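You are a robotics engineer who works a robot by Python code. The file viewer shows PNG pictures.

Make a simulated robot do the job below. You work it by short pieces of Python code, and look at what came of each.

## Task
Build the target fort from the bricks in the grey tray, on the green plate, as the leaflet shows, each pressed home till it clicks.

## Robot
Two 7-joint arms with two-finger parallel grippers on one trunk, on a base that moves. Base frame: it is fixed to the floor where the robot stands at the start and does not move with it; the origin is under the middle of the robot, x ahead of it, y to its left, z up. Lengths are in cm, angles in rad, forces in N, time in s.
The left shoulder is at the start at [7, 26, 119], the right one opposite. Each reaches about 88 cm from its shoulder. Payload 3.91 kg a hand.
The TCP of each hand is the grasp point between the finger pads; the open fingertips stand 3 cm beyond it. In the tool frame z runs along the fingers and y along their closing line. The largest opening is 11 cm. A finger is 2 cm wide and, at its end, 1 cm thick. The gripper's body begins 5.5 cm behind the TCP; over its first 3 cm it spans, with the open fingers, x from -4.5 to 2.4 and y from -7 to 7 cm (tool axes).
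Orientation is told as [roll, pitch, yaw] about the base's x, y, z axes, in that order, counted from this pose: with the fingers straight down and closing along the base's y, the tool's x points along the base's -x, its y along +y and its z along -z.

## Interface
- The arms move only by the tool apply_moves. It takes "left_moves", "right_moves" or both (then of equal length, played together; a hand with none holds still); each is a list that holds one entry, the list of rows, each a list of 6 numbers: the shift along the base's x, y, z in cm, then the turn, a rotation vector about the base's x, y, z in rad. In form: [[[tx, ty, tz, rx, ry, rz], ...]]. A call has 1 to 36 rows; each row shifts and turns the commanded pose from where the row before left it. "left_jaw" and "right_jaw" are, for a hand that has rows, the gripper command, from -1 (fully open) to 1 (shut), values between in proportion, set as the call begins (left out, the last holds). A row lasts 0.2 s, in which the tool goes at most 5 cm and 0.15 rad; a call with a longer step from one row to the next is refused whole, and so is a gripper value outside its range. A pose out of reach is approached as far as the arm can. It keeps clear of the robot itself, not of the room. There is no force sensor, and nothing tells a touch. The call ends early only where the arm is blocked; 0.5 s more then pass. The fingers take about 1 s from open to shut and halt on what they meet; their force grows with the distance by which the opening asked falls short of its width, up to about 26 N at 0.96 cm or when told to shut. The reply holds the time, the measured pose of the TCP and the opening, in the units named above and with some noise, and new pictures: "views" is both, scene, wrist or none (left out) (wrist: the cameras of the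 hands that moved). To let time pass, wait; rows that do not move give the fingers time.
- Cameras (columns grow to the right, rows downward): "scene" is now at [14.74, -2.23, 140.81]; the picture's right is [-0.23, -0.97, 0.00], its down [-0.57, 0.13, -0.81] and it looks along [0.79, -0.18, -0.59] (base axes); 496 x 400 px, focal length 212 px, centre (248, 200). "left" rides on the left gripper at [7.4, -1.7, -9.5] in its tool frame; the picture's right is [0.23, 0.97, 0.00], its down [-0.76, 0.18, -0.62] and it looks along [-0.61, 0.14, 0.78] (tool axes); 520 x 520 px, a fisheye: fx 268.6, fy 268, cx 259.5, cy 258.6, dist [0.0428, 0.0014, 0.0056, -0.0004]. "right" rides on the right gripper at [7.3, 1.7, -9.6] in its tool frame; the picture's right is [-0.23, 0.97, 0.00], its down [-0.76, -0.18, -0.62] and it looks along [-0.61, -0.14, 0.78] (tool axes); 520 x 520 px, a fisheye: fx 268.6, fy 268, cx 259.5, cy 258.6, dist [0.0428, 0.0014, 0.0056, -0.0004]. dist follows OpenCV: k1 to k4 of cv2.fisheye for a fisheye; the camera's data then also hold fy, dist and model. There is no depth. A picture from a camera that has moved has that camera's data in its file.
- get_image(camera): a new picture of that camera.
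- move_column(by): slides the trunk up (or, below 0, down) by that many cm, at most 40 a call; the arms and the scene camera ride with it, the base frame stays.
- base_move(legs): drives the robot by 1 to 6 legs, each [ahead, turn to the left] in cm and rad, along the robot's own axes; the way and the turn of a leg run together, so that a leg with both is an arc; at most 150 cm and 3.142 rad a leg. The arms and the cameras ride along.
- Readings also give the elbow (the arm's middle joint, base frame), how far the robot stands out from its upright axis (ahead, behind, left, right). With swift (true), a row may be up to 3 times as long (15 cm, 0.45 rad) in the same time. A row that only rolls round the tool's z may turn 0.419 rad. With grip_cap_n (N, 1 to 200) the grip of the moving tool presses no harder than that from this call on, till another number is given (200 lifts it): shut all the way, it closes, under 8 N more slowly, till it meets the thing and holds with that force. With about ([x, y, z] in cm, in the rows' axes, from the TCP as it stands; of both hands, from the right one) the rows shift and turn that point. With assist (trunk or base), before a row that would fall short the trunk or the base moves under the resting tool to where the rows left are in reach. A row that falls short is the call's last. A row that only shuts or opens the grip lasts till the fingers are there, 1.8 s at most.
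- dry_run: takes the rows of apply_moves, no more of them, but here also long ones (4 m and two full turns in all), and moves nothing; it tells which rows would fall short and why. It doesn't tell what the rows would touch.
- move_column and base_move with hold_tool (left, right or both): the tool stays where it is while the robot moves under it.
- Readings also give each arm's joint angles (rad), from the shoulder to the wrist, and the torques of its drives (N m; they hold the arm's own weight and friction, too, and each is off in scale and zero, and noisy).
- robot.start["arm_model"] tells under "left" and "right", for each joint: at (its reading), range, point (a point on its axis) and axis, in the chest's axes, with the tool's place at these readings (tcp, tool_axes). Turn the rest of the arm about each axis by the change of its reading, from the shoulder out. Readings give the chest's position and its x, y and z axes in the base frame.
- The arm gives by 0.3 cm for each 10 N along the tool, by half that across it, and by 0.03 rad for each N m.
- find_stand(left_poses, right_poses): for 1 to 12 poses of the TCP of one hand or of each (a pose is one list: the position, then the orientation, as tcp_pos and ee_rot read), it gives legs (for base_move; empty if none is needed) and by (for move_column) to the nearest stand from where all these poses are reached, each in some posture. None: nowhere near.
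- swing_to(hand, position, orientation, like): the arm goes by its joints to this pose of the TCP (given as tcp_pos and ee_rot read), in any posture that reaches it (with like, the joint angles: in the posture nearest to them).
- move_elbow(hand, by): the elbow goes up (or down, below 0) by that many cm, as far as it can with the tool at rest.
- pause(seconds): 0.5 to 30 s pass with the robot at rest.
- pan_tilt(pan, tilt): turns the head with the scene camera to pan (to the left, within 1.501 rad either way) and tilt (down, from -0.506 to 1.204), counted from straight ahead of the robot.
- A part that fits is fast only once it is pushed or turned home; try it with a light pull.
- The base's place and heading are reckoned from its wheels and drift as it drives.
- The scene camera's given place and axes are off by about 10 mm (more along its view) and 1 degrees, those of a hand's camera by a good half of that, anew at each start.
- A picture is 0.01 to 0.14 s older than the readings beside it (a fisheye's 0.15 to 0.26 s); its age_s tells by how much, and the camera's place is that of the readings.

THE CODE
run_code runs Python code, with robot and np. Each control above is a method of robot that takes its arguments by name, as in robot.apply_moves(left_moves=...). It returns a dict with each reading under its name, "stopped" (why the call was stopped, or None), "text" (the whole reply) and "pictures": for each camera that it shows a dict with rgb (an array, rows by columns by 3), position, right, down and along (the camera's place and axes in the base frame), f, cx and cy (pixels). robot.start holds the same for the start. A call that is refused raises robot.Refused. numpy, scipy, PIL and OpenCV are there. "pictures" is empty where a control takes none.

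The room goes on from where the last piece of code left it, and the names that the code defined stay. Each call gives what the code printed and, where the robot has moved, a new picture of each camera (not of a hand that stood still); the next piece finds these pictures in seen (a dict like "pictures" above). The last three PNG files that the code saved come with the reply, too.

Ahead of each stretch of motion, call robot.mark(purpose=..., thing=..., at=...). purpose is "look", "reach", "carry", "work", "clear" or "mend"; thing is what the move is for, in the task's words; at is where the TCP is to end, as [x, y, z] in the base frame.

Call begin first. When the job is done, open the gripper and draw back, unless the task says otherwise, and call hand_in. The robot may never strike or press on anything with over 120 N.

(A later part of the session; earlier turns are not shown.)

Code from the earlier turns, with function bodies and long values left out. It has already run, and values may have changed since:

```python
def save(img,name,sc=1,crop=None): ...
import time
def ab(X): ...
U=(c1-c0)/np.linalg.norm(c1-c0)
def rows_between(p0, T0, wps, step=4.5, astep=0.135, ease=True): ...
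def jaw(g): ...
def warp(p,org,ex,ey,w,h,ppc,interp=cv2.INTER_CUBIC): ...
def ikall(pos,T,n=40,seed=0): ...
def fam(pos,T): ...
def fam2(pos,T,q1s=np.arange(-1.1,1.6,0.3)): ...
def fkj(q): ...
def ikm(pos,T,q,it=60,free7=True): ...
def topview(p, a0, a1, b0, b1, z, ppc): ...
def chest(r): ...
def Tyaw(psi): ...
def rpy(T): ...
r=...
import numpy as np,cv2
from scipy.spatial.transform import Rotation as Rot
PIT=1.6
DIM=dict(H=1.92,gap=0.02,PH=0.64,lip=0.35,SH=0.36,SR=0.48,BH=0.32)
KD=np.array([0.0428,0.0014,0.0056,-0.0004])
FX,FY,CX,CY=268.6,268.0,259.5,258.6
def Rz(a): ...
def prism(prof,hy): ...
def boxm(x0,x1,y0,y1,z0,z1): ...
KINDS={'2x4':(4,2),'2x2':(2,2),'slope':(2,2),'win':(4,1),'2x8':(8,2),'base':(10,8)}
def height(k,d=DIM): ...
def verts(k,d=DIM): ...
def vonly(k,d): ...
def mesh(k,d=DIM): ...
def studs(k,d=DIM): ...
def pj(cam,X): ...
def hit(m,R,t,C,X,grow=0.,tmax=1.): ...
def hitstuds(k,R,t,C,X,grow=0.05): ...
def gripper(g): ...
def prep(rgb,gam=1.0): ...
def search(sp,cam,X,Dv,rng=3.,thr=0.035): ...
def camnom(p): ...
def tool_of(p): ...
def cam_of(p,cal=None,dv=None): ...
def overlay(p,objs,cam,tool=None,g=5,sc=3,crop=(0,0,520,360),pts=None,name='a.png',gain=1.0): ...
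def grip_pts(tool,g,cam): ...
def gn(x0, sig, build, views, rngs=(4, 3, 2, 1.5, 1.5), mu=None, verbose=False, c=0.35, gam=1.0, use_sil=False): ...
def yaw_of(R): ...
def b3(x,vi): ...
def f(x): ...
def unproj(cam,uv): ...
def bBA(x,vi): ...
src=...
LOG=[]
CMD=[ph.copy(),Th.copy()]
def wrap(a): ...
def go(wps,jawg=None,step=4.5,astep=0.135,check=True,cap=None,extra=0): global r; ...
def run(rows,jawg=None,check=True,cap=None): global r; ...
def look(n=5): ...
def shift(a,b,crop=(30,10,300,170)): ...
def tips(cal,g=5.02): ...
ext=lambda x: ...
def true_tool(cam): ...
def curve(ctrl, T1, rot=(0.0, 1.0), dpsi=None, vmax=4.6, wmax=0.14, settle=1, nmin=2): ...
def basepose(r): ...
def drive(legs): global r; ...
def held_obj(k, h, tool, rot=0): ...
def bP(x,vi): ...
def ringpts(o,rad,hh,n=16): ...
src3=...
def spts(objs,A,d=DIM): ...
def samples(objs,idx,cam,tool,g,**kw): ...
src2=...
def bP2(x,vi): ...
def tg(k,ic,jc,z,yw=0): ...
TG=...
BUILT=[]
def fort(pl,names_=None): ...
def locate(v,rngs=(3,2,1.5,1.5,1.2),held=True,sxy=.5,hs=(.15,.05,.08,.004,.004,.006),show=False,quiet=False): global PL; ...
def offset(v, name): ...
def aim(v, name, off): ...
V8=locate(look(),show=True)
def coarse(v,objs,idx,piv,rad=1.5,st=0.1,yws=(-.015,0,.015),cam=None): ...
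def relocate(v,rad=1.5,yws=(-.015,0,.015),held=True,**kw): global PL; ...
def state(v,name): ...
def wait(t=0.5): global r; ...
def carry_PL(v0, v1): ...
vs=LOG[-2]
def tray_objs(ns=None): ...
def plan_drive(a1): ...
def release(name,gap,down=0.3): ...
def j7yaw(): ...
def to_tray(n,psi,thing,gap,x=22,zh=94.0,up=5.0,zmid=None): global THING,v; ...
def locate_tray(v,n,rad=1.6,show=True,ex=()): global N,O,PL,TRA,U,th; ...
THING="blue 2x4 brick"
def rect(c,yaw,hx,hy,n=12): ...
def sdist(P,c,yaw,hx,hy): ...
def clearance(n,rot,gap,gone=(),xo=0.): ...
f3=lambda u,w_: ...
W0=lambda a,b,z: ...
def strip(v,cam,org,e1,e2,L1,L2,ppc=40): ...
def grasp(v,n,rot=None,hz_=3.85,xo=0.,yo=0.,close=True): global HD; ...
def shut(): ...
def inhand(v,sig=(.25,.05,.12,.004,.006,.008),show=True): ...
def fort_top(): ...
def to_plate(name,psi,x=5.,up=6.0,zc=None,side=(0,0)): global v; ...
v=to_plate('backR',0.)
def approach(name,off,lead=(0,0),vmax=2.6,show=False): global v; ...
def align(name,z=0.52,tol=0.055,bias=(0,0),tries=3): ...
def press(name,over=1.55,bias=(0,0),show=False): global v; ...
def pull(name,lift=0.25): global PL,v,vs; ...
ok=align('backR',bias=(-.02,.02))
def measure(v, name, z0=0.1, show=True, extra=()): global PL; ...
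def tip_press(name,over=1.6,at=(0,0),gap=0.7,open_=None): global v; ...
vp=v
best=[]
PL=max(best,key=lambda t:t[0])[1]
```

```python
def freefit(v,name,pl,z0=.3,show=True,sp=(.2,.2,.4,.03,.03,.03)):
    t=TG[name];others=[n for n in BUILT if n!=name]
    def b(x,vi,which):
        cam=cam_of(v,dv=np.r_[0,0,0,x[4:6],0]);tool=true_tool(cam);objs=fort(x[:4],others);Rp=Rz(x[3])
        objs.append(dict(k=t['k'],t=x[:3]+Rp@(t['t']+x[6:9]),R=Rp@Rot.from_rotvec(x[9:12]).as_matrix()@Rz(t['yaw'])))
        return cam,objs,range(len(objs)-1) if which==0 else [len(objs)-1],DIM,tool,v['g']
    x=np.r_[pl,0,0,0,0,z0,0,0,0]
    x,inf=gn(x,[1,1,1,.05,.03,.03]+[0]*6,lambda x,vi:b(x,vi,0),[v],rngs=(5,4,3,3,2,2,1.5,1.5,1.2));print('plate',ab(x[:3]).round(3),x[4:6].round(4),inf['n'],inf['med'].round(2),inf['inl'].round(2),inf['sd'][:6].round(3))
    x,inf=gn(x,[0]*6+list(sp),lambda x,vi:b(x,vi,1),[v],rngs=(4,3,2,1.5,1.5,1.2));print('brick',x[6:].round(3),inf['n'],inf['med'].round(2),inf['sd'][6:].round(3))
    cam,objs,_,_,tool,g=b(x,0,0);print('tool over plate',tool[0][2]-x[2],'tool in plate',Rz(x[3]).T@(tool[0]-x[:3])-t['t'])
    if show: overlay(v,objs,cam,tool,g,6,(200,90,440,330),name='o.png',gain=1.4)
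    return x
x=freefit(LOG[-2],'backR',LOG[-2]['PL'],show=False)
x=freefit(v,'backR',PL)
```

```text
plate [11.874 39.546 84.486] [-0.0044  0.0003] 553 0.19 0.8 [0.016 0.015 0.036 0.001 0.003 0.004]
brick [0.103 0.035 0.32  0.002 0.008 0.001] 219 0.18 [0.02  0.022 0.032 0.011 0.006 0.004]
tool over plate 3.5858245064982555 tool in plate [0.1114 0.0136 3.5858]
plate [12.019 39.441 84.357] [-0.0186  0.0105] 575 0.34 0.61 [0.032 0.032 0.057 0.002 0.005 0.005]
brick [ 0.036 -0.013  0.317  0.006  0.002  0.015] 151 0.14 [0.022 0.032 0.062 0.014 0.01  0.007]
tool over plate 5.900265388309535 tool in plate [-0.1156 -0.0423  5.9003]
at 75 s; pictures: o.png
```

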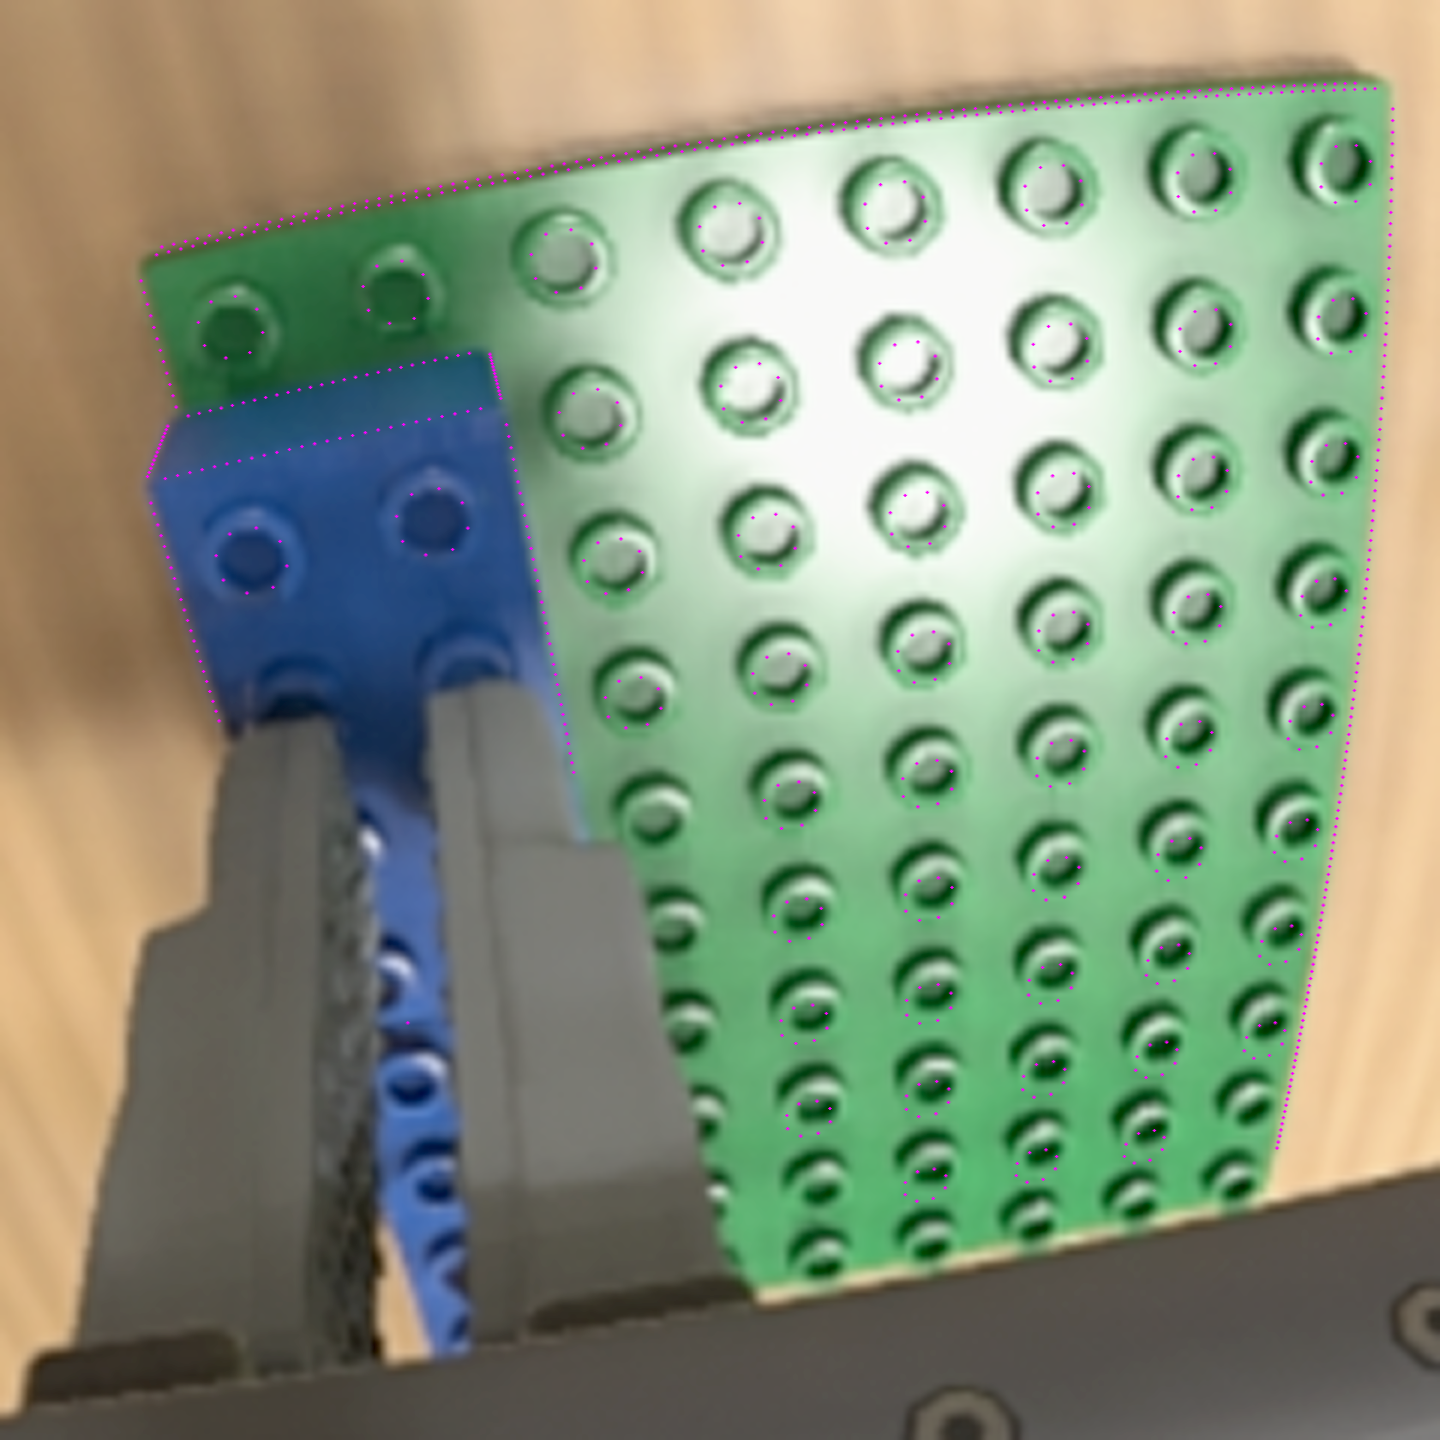

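```python
src4=r'''
SS=3
def _rays():
    g=(np.arange(520*SS)+.5)/SS-.5;u,w=np.meshgrid(g,g[:345*SS]);x=(u-CX)/FX;y=(w-CY)/FY;td=np.hypot(x,y)
    tt=np.linspace(0,1.6,4000);t=np.interp(td,tt*(1+KD[0]*tt**2+KD[1]*tt**4+KD[2]*tt**6+KD[3]*tt**8),tt);s=np.sin(t)/np.maximum(td,1e-9)
    return np.stack([x*s,y*s,np.cos(t)],-1).astype(np.float32)
RAYS=_rays();RAY1=RAYS[SS//2::SS,SS//2::SS];HH=RAY1.shape[0]
_u,_w=np.meshgrid(np.arange(520),np.arange(HH));FOVM=(np.hypot(_u-CX,_w-CY)<303)&(_u>1)&(_u<518)&(_w>1)
BLUR=0.75
def render(cam,objs,d):
    C,Rc=cam;sh=RAYS.shape[:2];dep=np.full(sh,1e9,np.float32);cls=np.zeros(sh,np.int16);oid=np.full(sh,-1,np.int8);ang=np.zeros(sh,np.float32)
    for i,o in enumerate(objs):
        m=mesh(o['k'],d);h=height(o['k'],d);V=np.vstack([m['V'],m['V']+[0,0,d['SH']]]);E=np.vstack([np.linspace(V[a+k],V[b+k],6) for a,b,_,_ in m['E'] for k in (0,len(m['V']))])
        uv=pj(cam,E@o['R'].T+o['t']);x0,y0=np.maximum((uv.min(0)-2)*SS,0).astype(int);x1,y1=np.minimum((uv.max(0)+3)*SS,sh[::-1]).astype(int)
        if x1<=x0 or y1<=y0: continue
        D=RAYS[y0:y1,x0:x1].reshape(-1,3)@(Rc.T@o['R']).astype(np.float32);oo=((C-o['t'])@o['R']).astype(np.float32)
        te=np.full(len(D),-1e9,np.float32);tx=-te;c=np.zeros(len(D),np.int16)
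        for f,(nn,dd) in enumerate(zip(m['N'],m['D'])):
            den=D@nn.astype(np.float32);den[np.abs(den)<1e-7]=1e-7;t=np.float32(dd-nn@oo)/den
            if nn[2]>.99: k=0
            elif nn[2]>.2: k=5
            else: nw=objs[0]['R'].T@o['R']@nn;k=1+int(np.round(np.arctan2(nw[1],nw[0])/(np.pi/2)))%4
            w=(den<0)&(t>te);te=np.where(w,t,te);c[w]=k;tx=np.where(den>0,np.minimum(tx,t),tx)
        T=np.where((te<tx)&(te>0),te,np.float32(1e9));an=np.zeros(len(D),np.float32)
        if o['k']=='win':
            P=oo+T[:,None]*D;c[(T<1e8)&(np.abs(P[:,0])<2.95)&(P[:,2]>.2)&(P[:,2]<h-.2)]=15
        dz=np.minimum(D[:,2],-1e-3);t1=(np.float32(h+d['SH'])-oo[2])/dz;t0=(np.float32(h)-oo[2])/dz
        nx,ny=KINDS[o['k']];P1=oo[:2]+t1[:,None]*D[:,:2];Pm=oo[:2]+(.5*(t0+t1))[:,None]*D[:,:2];hf=np.array([(nx-1)/2,(ny-1)/2],np.float32)
        ctr=(np.clip(np.round(Pm/PIT+hf),0,[0 if o['k']=='slope' else nx-1,ny-1]).astype(np.float32)-hf)*np.float32(PIT)
        w=np.where((((Pm-ctr)**2).sum(1)<1.0)&(t1>0))[0];Q=P1[w]-ctr[w];Dx=D[w,:2];a=np.maximum((Dx**2).sum(1),1e-9);b=(Q*Dx).sum(1);r2=(Q**2).sum(1);sm=(t0-t1)[w]
        ring=(r2<=d['SR']**2)&(r2>=d['RI']**2);ins=r2<d['RI']**2
        si=(-b+np.sqrt(np.maximum(b*b-a*(r2-d['RI']**2),0)))/a;disc=b*b-a*(r2-d['SR']**2);so=(-b-np.sqrt(np.maximum(disc,0)))/a
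        outw=(r2>d['SR']**2)&(disc>0)&(so>0)&(so<sm);inw=ins&(si<sm*d.get('HF',1.));flo=ins&~inw
        s=np.where(ring,0,np.where(outw,so,np.where(inw,si,sm*.9)));k=np.where(ring,6,np.where(outw,8,np.where(inw,11,7)));ok=ring|outw|ins
        Hq=Q+s[:,None]*Dx;ww=w[ok];T[ww]=(t1[w]+s)[ok];c[ww]=k[ok];an[ww]=np.arctan2(Hq[ok,1],Hq[ok,0])+yaw_of(o['R'])
        shp=(y1-y0,x1-x0);T=T.reshape(shp);u=T<dep[y0:y1,x0:x1]
        dep[y0:y1,x0:x1][u]=T[u];cls[y0:y1,x0:x1][u]=(c.reshape(shp)+16*(i+1))[u];oid[y0:y1,x0:x1][u]=i;ang[y0:y1,x0:x1][u]=an.reshape(shp)[u]
    return dep,cls,oid,ang
def gripmask(cam,tool,g,grow=0.17):
    X=cam[0]+RAY1.reshape(-1,3)@cam[1].T;dep=np.full(len(X),1e9)
    o=(cam[0]-tool[0])@tool[1];dd=(X-cam[0])@tool[1]
    for m in gripper(g):
        den=dd@m['N'].T;den[np.abs(den)<1e-9]=1e-9;tt=(m['D']+grow-m['N']@o)/den;te=np.where(den<0,tt,-1e9).max(1);tx=np.where(den>0,tt,1e9).min(1)
        dep=np.where((te<tx)&(tx>0),np.minimum(dep,te),dep)
    return dep.reshape(HH,520)
def synth(x0,sig,build,v,its=6,mu=None,blurs=None,TS=14,verbose=False,use=None):
    x=np.array(x0,float);sig=np.array(sig,float);mu=x.copy() if mu is None else np.array(mu,float);free=np.where(sig>0)[0]
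    img=((v.get('f32',v['rgb'])[:HH].astype(np.float32))/255)**2.2
    cam,objs,idx,d,tool,g=build(x,0);gd=gripmask(cam,tool,g)
    for it in range(its):
        eb=(blurs[it] if blurs is not None and it<len(blurs) else 0);Y=cv2.GaussianBlur(img,(0,0),eb) if eb else img;sb=np.hypot(BLUR,eb)
        cam,objs,idx,d,tool,g=build(x,0);dep,cls,oid,ang=render(cam,objs,d)
        d1=dep[SS//2::SS,SS//2::SS];o1=oid[SS//2::SS,SS//2::SS]
        key=np.where(o1>=0,np.minimum(np.round(d1*400),30000)*64+o1,4e6).astype(np.float32);km=cv2.erode(key,np.ones((5,5),np.uint8))
        has=km<3.9e6;om=np.where(has,km%64,-1).astype(int);dm=np.floor(km/64)/400
        # gripper pixels: in front of the scene, and 2 px round them
        bad=((gd<d1+0.3)&(gd<1e8))|(cls[SS//2::SS,SS//2::SS]%16==15);bad=cv2.dilate(bad.astype(np.uint8),np.ones((3,3),np.uint8))>0
        valid=FOVM&~bad&(cv2.dilate(has.astype(np.uint8),np.ones((5,5),np.uint8))>0)
        if use is not None: valid&=use(om,dm)
        yy,xx=np.where(has&valid);X=cam[0]+dm[yy,xx,None]*(RAY1[yy,xx]@cam[1].T);oi=om[yy,xx];Ro=np.array([o['R'] for o in objs]);to=np.array([o['t'] for o in objs])
        Xl=np.einsum('nij,ni->nj',Ro[oi],X-to[oi]);uv0=pj(cam,X);FL=np.zeros((HH,520,len(free),2),np.float32)
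        for a,i in enumerate(free):
            y=x.copy();y[i]+=1e-4;c2,ob2,*_=build(y,0);Ro=np.array([o['R'] for o in ob2]);to=np.array([o['t'] for o in ob2])
            FL[yy,xx,a]=(pj(c2,np.einsum('nij,nj->ni',Ro[oi],Xl)+to[oi])-uv0)/1e-4
        Hs=np.zeros((len(free),)*2);gs=np.zeros(len(free));SY=np.zeros_like(img);cost=0;nt=0;pd=4+int(2*eb);tiles=[]
        ofs=(it%2)*(TS//2) if it<its-2 else 0
        for ty in range(ofs,HH,TS):
            for tx in range(ofs,520,TS):
                vm=valid[ty:ty+TS,tx:tx+TS]
                if vm.sum()<50: continue
                y0,x0_=max(ty-pd,0),max(tx-pd,0);y1,x1=min(ty+TS+pd,HH),min(tx+TS+pd,520);cc=cls[y0*SS:y1*SS,x0_*SS:x1*SS];ks=np.unique(cc)
                if len(ks)<2: continue
                aa=ang[y0*SS:y1*SS,x0_*SS:x1*SS];Bs=[];big=[]
                for k in ks:
                    mk=(cc==k).astype(np.float32);Bs.append(mk)
                    if k%16<6: big.append(len(Bs)-1)
                    if k%16 in (8,11): Bs+=[mk*np.cos(aa),mk*np.sin(aa)]
                B=np.stack(Bs,-1).reshape(y1-y0,SS,x1-x0_,SS,-1).mean((1,3));B=cv2.GaussianBlur(B,(0,0),sb).reshape(B.shape)
                gx=np.gradient(B,axis=1);gy=np.gradient(B,axis=0);sl=(slice(ty-y0,ty-y0+vm.shape[0]),slice(tx-x0_,tx-x0_+vm.shape[1]))
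                B,gx,gy=B[sl][vm],gx[sl][vm],gy[sl][vm];py,px=np.where(vm);pu=(px-TS/2)/TS;pv=(py-TS/2)/TS
                ex=lambda M:np.c_[M,M[:,big]*pu[:,None],M[:,big]*pv[:,None]]
                B,gx,gy=ex(B),ex(gx),ex(gy);y=Y[ty:ty+TS,tx:tx+TS][vm];sc=y.mean(0)*.5+y.mean()*.5+0.01;y=y/sc;ym=y.mean(0)
                K=len(Bs);prior=np.zeros((B.shape[1],3));prior[:K][[not np.any(b<0) and b.max()==1 for b in Bs]]=ym
                G=np.linalg.solve(B.T@B+0.03*np.eye(B.shape[1]),B.T);co=prior+G@(y-B@prior);rr=y-B@co
                fl=FL[ty:ty+TS,tx:tx+TS][vm];J=-((gx@co)[:,:,None]*fl[:,None,:,0]+(gy@co)[:,:,None]*fl[:,None,:,1]);n=len(y)
                J2=J.reshape(n,-1);J=(J2-B@(G@J2)).reshape(n*3,-1);r_=rr.ravel();var=(r_**2).mean()+0.015**2
                w=1/(1+(r_**2)/(4*var))/var/8;Hs+=J.T@(J*w[:,None]);gs+=J.T@(w*r_);cost+=np.log(var);nt+=1
                SY[ty:ty+TS,tx:tx+TS][vm]=(B@co)*sc
        Pm=np.diag(1/sig[free]**2);dx=np.linalg.solve(Hs+Pm,gs-Pm@(x-mu)[free]);x[free]+=dx*(1.25 if it<its-1 else 1)
        if verbose: print(it,'rms %.4f'%np.exp(cost/nt/2),nt,dx.round(3))
    sd=np.zeros(len(x));sd[free]=np.sqrt(np.diag(np.linalg.inv(Hs+Pm)))
    return x,dict(sd=sd,rms=np.exp(cost/nt/2),SY=SY,n=nt,step=dx)
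'''
open('vis.py','w').write(src+src2+src3+src4);exec(src4)
def bfree(v,name,others):
    t=TG[name]
    def b(x,vi):
        cam=cam_of(v,dv=np.r_[0,0,0,x[4:6],0]);tool=true_tool(cam);objs=fort(x[:4],others);Rp=Rz(x[3])
        objs.append(dict(k=t['k'],t=x[:3]+Rp@(t['t']+x[6:9]),R=Rp@Rot.from_rotvec(x[9:12]).as_matrix()@Rz(t['yaw'])))
        return cam,objs,range(len(objs)),DIM,tool,v['g']
    return b
t0=time.time()
xs,inf=synth(np.r_[LOG[-2]['PL'],0,0,0,0,.3,0,0,0],[1,1,1,.05,.02,.02,.3,.3,.4,.02,.02,.03],bfree(vp,'backR',['backL']),vp,its=8,blurs=[2,2,1.2,1.2,.6],verbose=True)
print(time.time()-t0,ab(xs[:3]),xs[4:],inf['sd'])
def sidebyside(v,inf,crop=(200,90,440,320),sc=3,name='a.png'):
    x0,y0,x1,y1=crop;a=np.hstack([v['rgb'][y0:y1,x0:x1],(np.clip(inf['SY'][y0:y1,x0:x1],0,1)**(1/2.2)*255).astype(np.uint8)]);save(a,name,sc)
sidebyside(vp,inf,sc=3.3)
```

```text
0 rms 0.0639 164 [-0.046  0.068 -0.008 -0.     0.     0.009  0.007 -0.001  0.031 -0.009  0.001  0.   ]
1 rms 0.0586 164 [-0.026  0.075 -0.     0.    -0.     0.008  0.024  0.051 -0.058  0.01  -0.008 -0.011]
2 rms 0.0888 160 [ 0.045  0.059 -0.14   0.001 -0.006 -0.004  0.043 -0.051  0.106 -0.014 -0.006  0.009]
3 rms 0.0728 162 [ 0.062  0.039 -0.096 -0.    -0.003 -0.007  0.019  0.004 -0.027  0.008 -0.005  0.008]
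4 rms 0.1134 155 [ 0.029  0.034 -0.001 -0.001  0.002 -0.003  0.01   0.024  0.049  0.002  0.016 -0.005]
5 rms 0.1307 161 [ 0.031  0.015  0.054 -0.002  0.004 -0.005 -0.011  0.016 -0.07   0.006  0.005  0.002]
6 rms 0.1268 155 [ 0.016 -0.015 -0.001 -0.    -0.002 -0.003 -0.004 -0.007  0.009  0.002  0.003 -0.001]
7 rms 0.1244 155 [ 0.004 -0.007 -0.003 -0.    -0.001 -0.     0.002 -0.004  0.001 -0.001 -0.001 -0.   ]
4.539482355117798 [12.1299 39.3433 84.2809] [-0.0077 -0.0059  0.1105  0.0415  0.3511  0.0062  0.0074  0.0027] [0.0039 0.0034 0.0087 0.0003 0.0007 0.0007 0.0105 0.0119 0.0275 0.0045 0.0042 0.0025]
at 75 s; pictures: a.png
```

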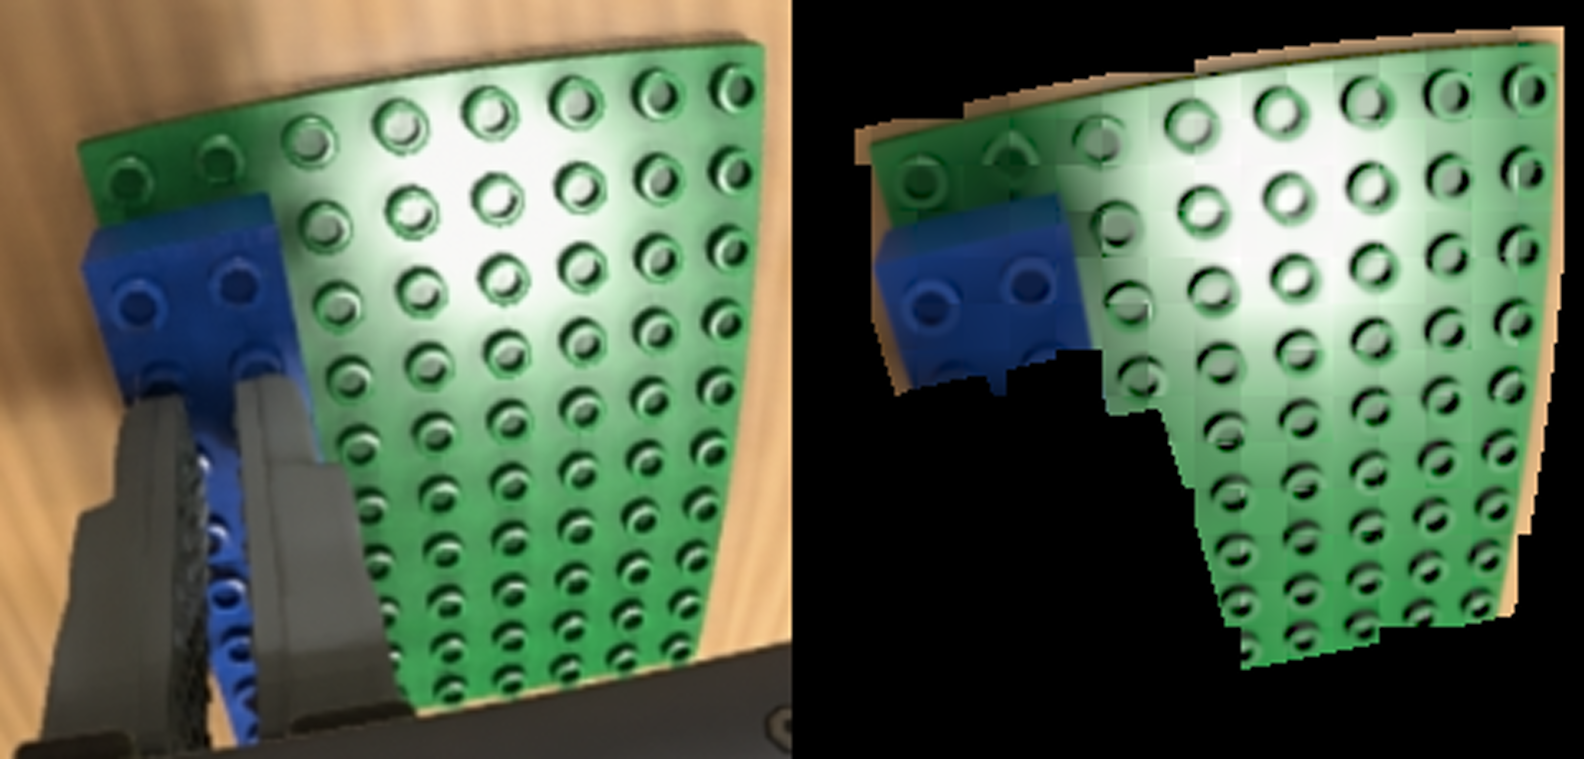

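```python
def bheld(v,k,rot,others):
    def b(x,vi):
        cam=cam_of(v,dv=np.r_[0,0,0,x[4:6],0]);tool=true_tool(cam);objs=fort(x[:4],others);objs.append(held_obj(k,x[6:12],tool,rot))
        return cam,objs,range(len(objs)),DIM,tool,v['g']+.1
    return b
b8=bheld(V8,'2x4',0,[]);x8=np.r_[V8['PL'],0,0,-.04,-.017,3.885,0,0,0];sg=[1,1,1,.05,.02,.02,.3,.3,.4,.005,.005,.03]
x8,inf=synth(x8,sg,b8,V8,its=4,verbose=True);print(ab(x8[:3]),x8[4:],ab(V8['PL'][:3]))
sidebyside(V8,inf,(290,20,400,200),7)
def rms_at(**kw):
    global BLUR
    old=dict(DIM);ob=BLUR;BLUR=kw.pop('BLUR',BLUR);DIM.update(kw)
    _,i=synth(x8,sg,b8,V8,its=2);DIM.clear();DIM.update(old);BLUR=ob;return round(i['rms'],4)
for k,vals in dict(BLUR=(.45,.6,.9),SH=(.33,.37,.44,.48),SR=(.43,.45,.49,.51),RI=(.27,.29,.33,.35),HF=(.5,.7,.85)).items():
    print(k,[(q,rms_at(**{k:q})) for q in vals])
```

```text
0 rms 0.1240 309 [ 0.004 -0.018 -0.024 -0.    -0.004 -0.001  0.006  0.006 -0.012 -0.003 -0.003 -0.001]
1 rms 0.1305 295 [-0.001 -0.003 -0.002 -0.    -0.     0.    -0.002  0.001  0.003 -0.001  0.     0.002]
2 rms 0.1235 309 [ 0.004 -0.003 -0.006  0.    -0.001 -0.001  0.003  0.001 -0.004 -0.    -0.    -0.001]
3 rms 0.1236 309 [ 0.001 -0.001 -0.002  0.    -0.    -0.     0.001 -0.001 -0.002  0.    -0.    -0.   ]
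[11.8593 40.2024 84.4783] [-0.0057 -0.0022 -0.029  -0.0081  3.8675 -0.0051 -0.0043 -0.0014] [11.8697 40.1725 84.5199]
BLUR [(0.45, np.float64(0.1344)), (0.6, np.float64(0.1263)), (0.9, np.float64(0.1232))]
SH [(0.33, np.float64(0.1296)), (0.37, np.float64(0.1257)), (0.44, np.float64(0.1224)), (0.48, np.float64(0.1232))]
SR [(0.43, np.float64(0.1298)), (0.45, np.float64(0.1247)), (0.49, np.float64(0.129)), (0.51, np.float64(0.1395))]
RI [(0.27, np.float64(0.1324)), (0.29, np.float64(0.1267)), (0.33, np.float64(0.1234)), (0.35, np.float64(0.125))]
HF [(0.5, np.float64(0.1264)), (0.7, np.float64(0.1249)), (0.85, np.float64(0.1239))]
at 75 s; pictures: a.png
```

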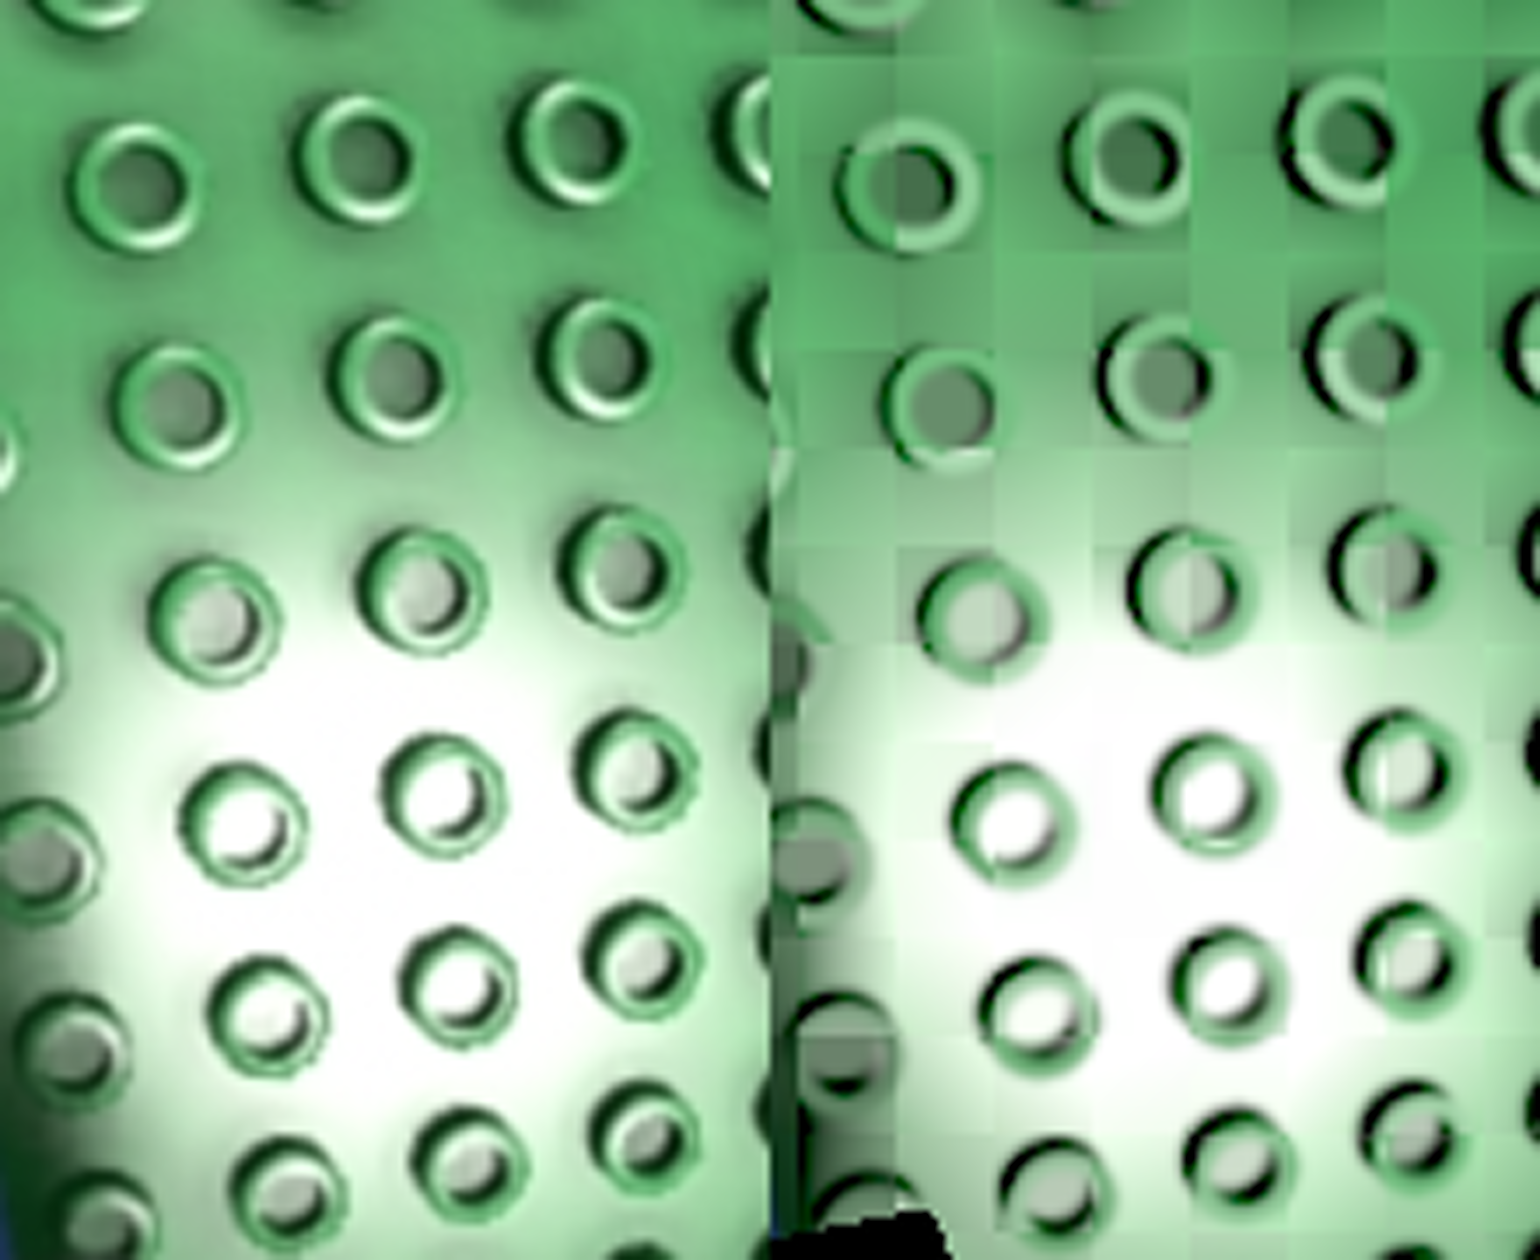

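```python
src4=src4.replace("if k%16 in (8,11): Bs+=[mk*np.cos(aa),mk*np.sin(aa)]","if k%16 in (6,8,11): Bs+=[mk*np.cos(aa),mk*np.sin(aa)]\n                    if k%16==6: Bs+=[mk*np.cos(2*aa),mk*np.sin(2*aa)]")
src4=src4.replace("sc=y.mean(0)*.5+y.mean()*.5+0.01;y=y/sc;ym=y.mean(0)","sc=y.mean()+0.01;y=y/sc;ym=y.mean(0)")
src4=src4.replace("fl=FL[ty:ty+TS","ev,EV=np.linalg.eigh(rr.T@rr/len(rr));co0=co;co=co@EV;rr=rr@EV\n                fl=FL[ty:ty+TS")
src4=src4.replace("r_=rr.ravel();var=(r_**2).mean()+0.015**2","r_=rr.ravel();var=np.tile(ev+0.012**2+0.02*ev.max(),n)").replace("cost+=np.log(var);","cost+=np.log(var[:3]).mean();").replace("=(B@co)*sc","=(B@co0)*sc")
exec(src4);DIM.update(SH=.44,SR=.47,RI=.32);BLUR=.8
x8,inf=synth(x8,sg,b8,V8,its=4,verbose=True);print(ab(x8[:3]),x8[4:])
sidebyside(V8,inf,(290,20,400,200),7)
for k,vals in dict(BLUR=(.6,.7,.8,.9),SH=(.37,.41,.47,.5),SR=(.45,.46,.48,.49),RI=(.29,.305,.335,.35),HF=(.7,.85)).items():
    print(k,[(q,float(rms_at(**{k:q}))) for q in vals])
```

```text
0 rms 0.0609 309 [-0.004  0.01   0.005  0.     0.002  0.001 -0.003 -0.003  0.013  0.001 -0.001 -0.   ]
1 rms 0.0625 295 [-0.001  0.005  0.004  0.     0.001  0.001 -0.009 -0.003  0.011  0.001 -0.002  0.   ]
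2 rms 0.0603 309 [ 0.001 -0.002 -0.004  0.    -0.    -0.     0.005  0.002 -0.003 -0.     0.001 -0.   ]
3 rms 0.0602 309 [-0.    -0.    -0.001  0.    -0.    -0.     0.002  0.    -0.001 -0.     0.    -0.   ]
[11.8636 40.1867 84.4834] [-0.0034 -0.0005 -0.0369 -0.0134  3.8937 -0.0027 -0.0057 -0.0018]
BLUR [(0.6, 0.062), (0.7, 0.0606), (0.8, 0.0602), (0.9, 0.0604)]
SH [(0.37, 0.0635), (0.41, 0.0609), (0.47, 0.0607), (0.5, 0.0619)]
SR [(0.45, 0.0597), (0.46, 0.0596), (0.48, 0.062), (0.49, 0.0644)]
RI [(0.29, 0.0616), (0.305, 0.0601), (0.335, 0.0616), (0.35, 0.0637)]
HF [(0.7, 0.0616), (0.85, 0.0608)]
at 75 s; pictures: a.png
```

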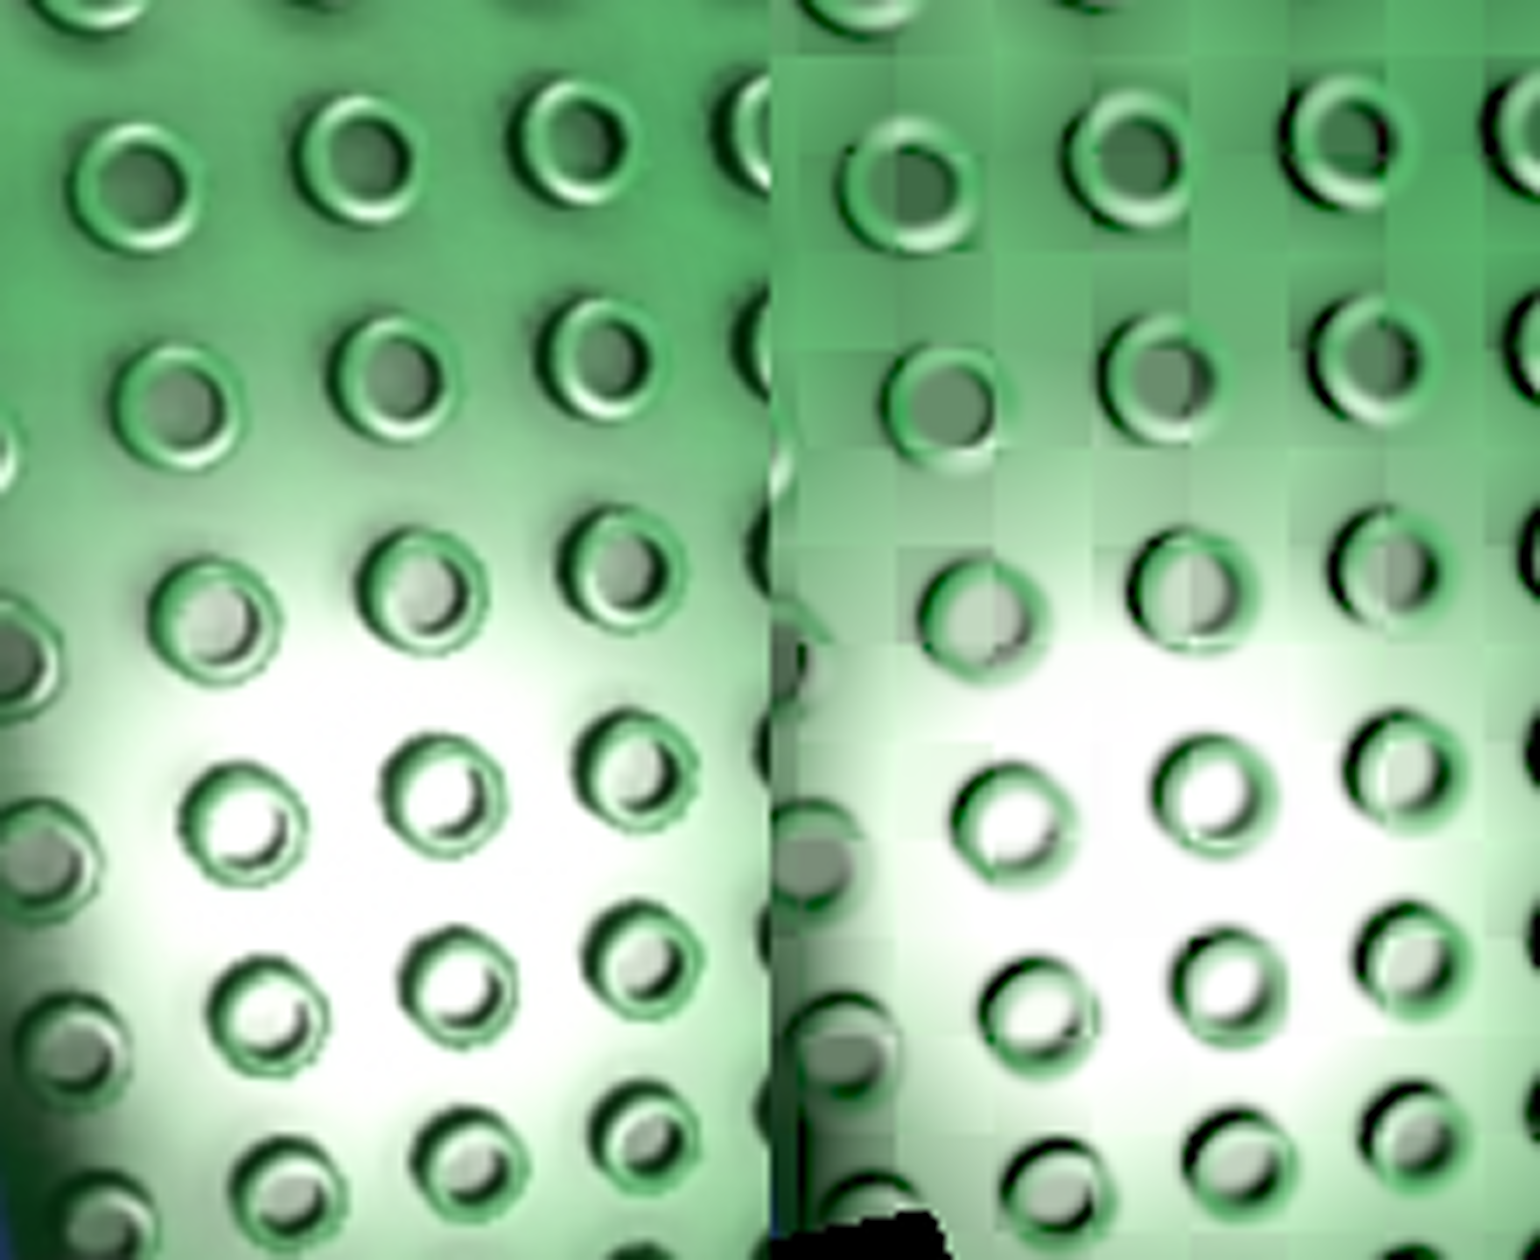

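```python
DIM.update(SH=.445,SR=.46,RI=.312);BLUR=.8
def rel(x,b,name):
    cam,objs,_,_,tool,g=b(x,0);o=objs[-1];t=TG[name];d=Rz(x[3]).T@(o['t']-x[:3])-t['t'];per=np.pi/2
    return d.round(3),round(float((yaw_of(o['R'])-x[3]+per/2)%per-per/2),4),(Rz(x[3]).T@o['R'][:,2])[:2].round(3),'toolz %.3f'%(tool[0][2]-x[2])
for i,q in enumerate(LOG):
    if 'PL' not in q or q is vp: continue
    if i in (3,): continue
    first=q['r']['t']<47;b=bheld(q,'2x4',0,[] if first else ['backL']);o=q['objs'][-1];tl=q['tool']
    h=np.r_[tl[1].T@(o['t']-tl[0]),0,0,0]
    x,inf=synth(np.r_[q['PL'],0,0,h],sg,b,q,its=6,blurs=[1,.6]);q['xs']=x
    print(i,q['r']['t'],*rel(x,b,'backL' if first else 'backR'),'tilt',x[4:6].round(3),'h',x[6:9].round(3),'rms %.4f'%inf['rms'],np.abs(inf['step']).max().round(3))
```

```text
4 39.8 [0.262 0.043 0.858] 0.0046 [ 0.004 -0.002] toolz 4.756 tilt [-0.005 -0.001] h [-0.039 -0.015  3.898] rms 0.0594 0.002
5 40.4 [0.152 0.003 0.66 ] 0.0038 [ 0.004 -0.001] toolz 4.555 tilt [-0.004 -0.002] h [-0.036 -0.014  3.895] rms 0.0600 0.001
6 40.9 [ 0.133 -0.053  0.576] 0.004 [ 0.004 -0.002] toolz 4.475 tilt [-0.005 -0.002] h [-0.039 -0.016  3.899] rms 0.0600 0.002
7 42.2 [-0.052  0.023  0.272] 0.0014 [ 0.005 -0.003] toolz 4.166 tilt [-0.008  0.   ] h [-0.034 -0.011  3.894] rms 0.0605 0.001
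8 43.1 [-0.049  0.028  0.22 ] 0.0009 [ 0.005 -0.008] toolz 4.110 tilt [-0.007  0.   ] h [-0.032 -0.014  3.89 ] rms 0.0610 0.001
9 44.0 [-0.036  0.035 -0.035] -0.0003 [ 0.005 -0.011] toolz 3.816 tilt [-0.006 -0.001] h [-0.018 -0.019  3.851] rms 0.0607 0.002
10 45.7 [-0.038  0.034 -0.032] -0.0001 [ 0.005 -0.012] toolz 3.821 tilt [-0.009 -0.007] h [-0.02  -0.019  3.853] rms 0.0609 0.001
13 64.1 [-0.744 -0.679  5.954] -0.0089 [ 0.007 -0.005] toolz 9.683 tilt [-0.003 -0.001] h [ 0.037 -0.02   3.728] rms 0.0506 0.003
14 66.2 [0.337 0.051 0.733] -0.0001 [ 0.007 -0.004] toolz 4.490 tilt [-0.007 -0.002] h [ 0.017 -0.019  3.757] rms 0.0567 0.002
15 66.8 [ 0.078 -0.052  0.595] -0.0005 [ 0.007 -0.004] toolz 4.348 tilt [-0.004 -0.002] h [ 0.021 -0.02   3.754] rms 0.0560 0.001
16 67.5 [-0.029  0.025  0.572] 0.0088 [ 0.006 -0.005] toolz 4.319 tilt [-0.005 -0.002] h [ 0.027 -0.02   3.746] rms 0.0564 0.001
17 68.2 [-0.007  0.03   0.554] -0.0007 [ 0.005 -0.004] toolz 4.302 tilt [-0.004 -0.002] h [ 0.027 -0.018  3.748] rms 0.0570 0.001
18 70.1 [0.09  0.038 0.326] 0.001 [ 0.01  -0.004] toolz 3.610 tilt [-0.004 -0.002] h [-0.008 -0.029  3.284] rms 0.0586 0.002
at 75 s; pictures: none, as the robot has not moved
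```

```python
b=bfree(vp,'backR',['backL'])
for st in ([0,0,0],[.25,0,-.2]):
    x0=np.r_[LOG[18]['xs'][:4],0,0,0.09,.03,.33,0,0,0];x0[:3]+=st[0]*U+[0,0,st[2]]
    xs,inf=synth(x0,[1,1,1,.05,.02,.02,.3,.3,.4,.005,.005,.03],b,vp,its=10,blurs=[2,2,1.2,1.2,.6]);print(ab(xs[:3]),xs[4:].round(3),rel(xs,b,'backR')[-1],inf['rms'])
vp['tool']=b(xs,0)[4];PL=xs[:4].copy();print(Rz(PL[3]).T@(vp['tool'][0]-PL[:3])-TG['backR']['t'])
```

```text
[12.0797 39.308  84.1974] [-0.01   0.01   0.143  0.031  0.432  0.001 -0.001  0.003] toolz 6.060 0.0699589522787464
[12.1203 39.3232 84.2956] [-0.005 -0.003  0.104  0.039  0.305  0.003  0.006  0.006] toolz 5.962 0.05528809697202635
[0.0348 0.0448 5.9616]
at 75 s; pictures: none, as the robot has not moved
```

```python
TIPZ=3.2
robot.mark(purpose="mend",thing=THING,at=[float(x) for x in CMD[0]+[0,0,1.9]])
sx=Rz(PL[3])@np.array([-.36,0,0])
run([[0,0,.6,0,0,0]]*3+[[float(sx[0]/2),float(sx[1]/2),0,0,0,0]]*2+[[0.]*6]*2)
def best_synth(x0,sig,b,v,mu=None,d=.17,its=5,blurs=(1.2,.6)):
    x,inf=synth(x0,sig,b,v,its=its,blurs=list(blurs),mu=mu)
    if d:
        cand=[]
        for e in ([d,0],[-d,0],[0,d],[0,-d]):
            y=np.array(x0,float);y[:2]+=(Rz(y[3])@np.r_[e,0])[:2];y,i2=synth(y,sig,b,v,its=3,blurs=[1.0],mu=mu);cand.append((i2['rms'],y))
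        rm,y=min(cand,key=lambda t:t[0])
        if rm<inf['rms']*0.985: print('  (better start)',round(inf['rms'],4),round(rm,4));x,inf=synth(y,sig,b,v,its=3,mu=mu)
    return x,inf
def measure(v,name,z0=0.15,d=.17,show=False,sp=(.1,.1,.3,.005,.005,.02)):
    global PL
    b=bfree(v,name,[n for n in BUILT if n!=name]);x0=np.r_[PL,0,0,0,0,z0,0,0,0]
    x,inf=best_synth(x0,np.r_[1,1,.3,.05,.01,.01,sp],b,v,d=d,mu=x0)
    cam,objs,_,_,tool,g=b(x,0);PL=x[:4].copy();v.update(tool=tool,PL=PL.copy(),cam=cam,objs=objs,xs=x)
    print('measure',name,'off',x[6:9].round(3),'+-%.3f'%inf['sd'][8],'rot',x[9:].round(3),'plate',ab(PL[:3]).round(2),'rms %.4f'%inf['rms'],'| tool-target',(Rz(PL[3]).T@(tool[0]-PL[:3])-TG[name]['t']).round(2),'tip height over seat %.2f'%(tool[0][2]-PL[2]-TG[name]['t'][2]-height(TG[name]['k'])-DIM['SH']-TIPZ),'give %.2f'%(np.mean([v['read'][0][2],tool[0][2]])-v['cmd'][0][2]),'J2',v['r']['right_joint torques'][1])
    if show: sidebyside(v,inf,(120,40,440,320),2.4,'o.png')
    return x[6:9]
PL[2]=84.42;v=look();measure(v,'backR',.3,show=True)
```

```text
t 76.4 stop None tcp [ 8.56 44.1  90.28] err [-0.26 -0.15  0.26] [ 0.     0.    -0.006] gap 0.77 q [ 0.4   1.83 -1.85  1.38 -0.14  0.43  1.49] elb [  8.  29. 136.]
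  (better start) 0.057 0.0549
measure backR off [0.101 0.041 0.304] +-0.024 rot [0.    0.005 0.006] plate [12.04 39.39 84.3 ] rms 0.0546 | tool-target [0.01 0.09 5.97] tip height over seat 0.40 give 0.26 J2 20.81
at 76 s; pictures: scene, left, o.png
```

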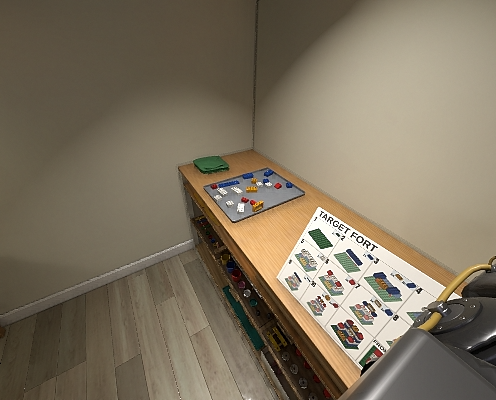

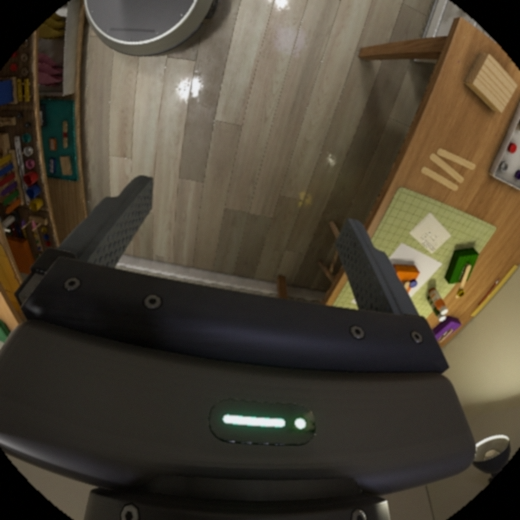

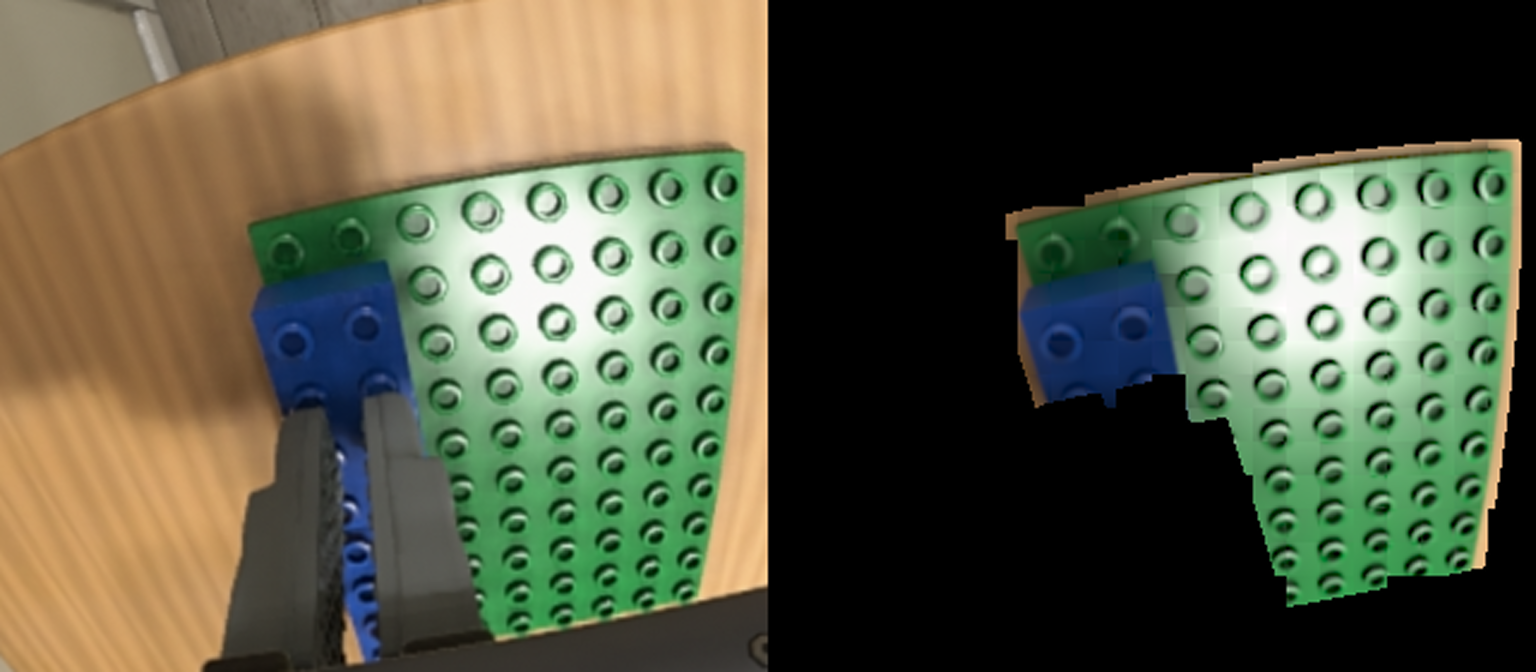

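```python
sx=Rz(PL[3])@np.array([-.2,0,0])
run([[float(sx[0]),float(sx[1]),.13,0,0,0]]+[[0.]*6]*2)
v=look();measure(v,'backR',.3,show=True)
```

```text
t 77.2 stop None tcp [ 8.73 44.26 90.37] err [-0.2  -0.29  0.22] [-0.001  0.002 -0.006] gap 0.77 q [ 0.4   1.83 -1.84  1.38 -0.15  0.43  1.49] elb [  8.  28. 136.]
  (better start) 0.1006 0.085
measure backR off [ 0.101 -0.023  0.624] +-0.027 rot [ 0.009  0.003 -0.001] plate [12.31 39.54 84.18] rms 0.0826 | tool-target [-0.   -0.07  6.29] tip height over seat 0.72 give 0.27 J2 21.31
at 77 s; pictures: scene, o.png
```

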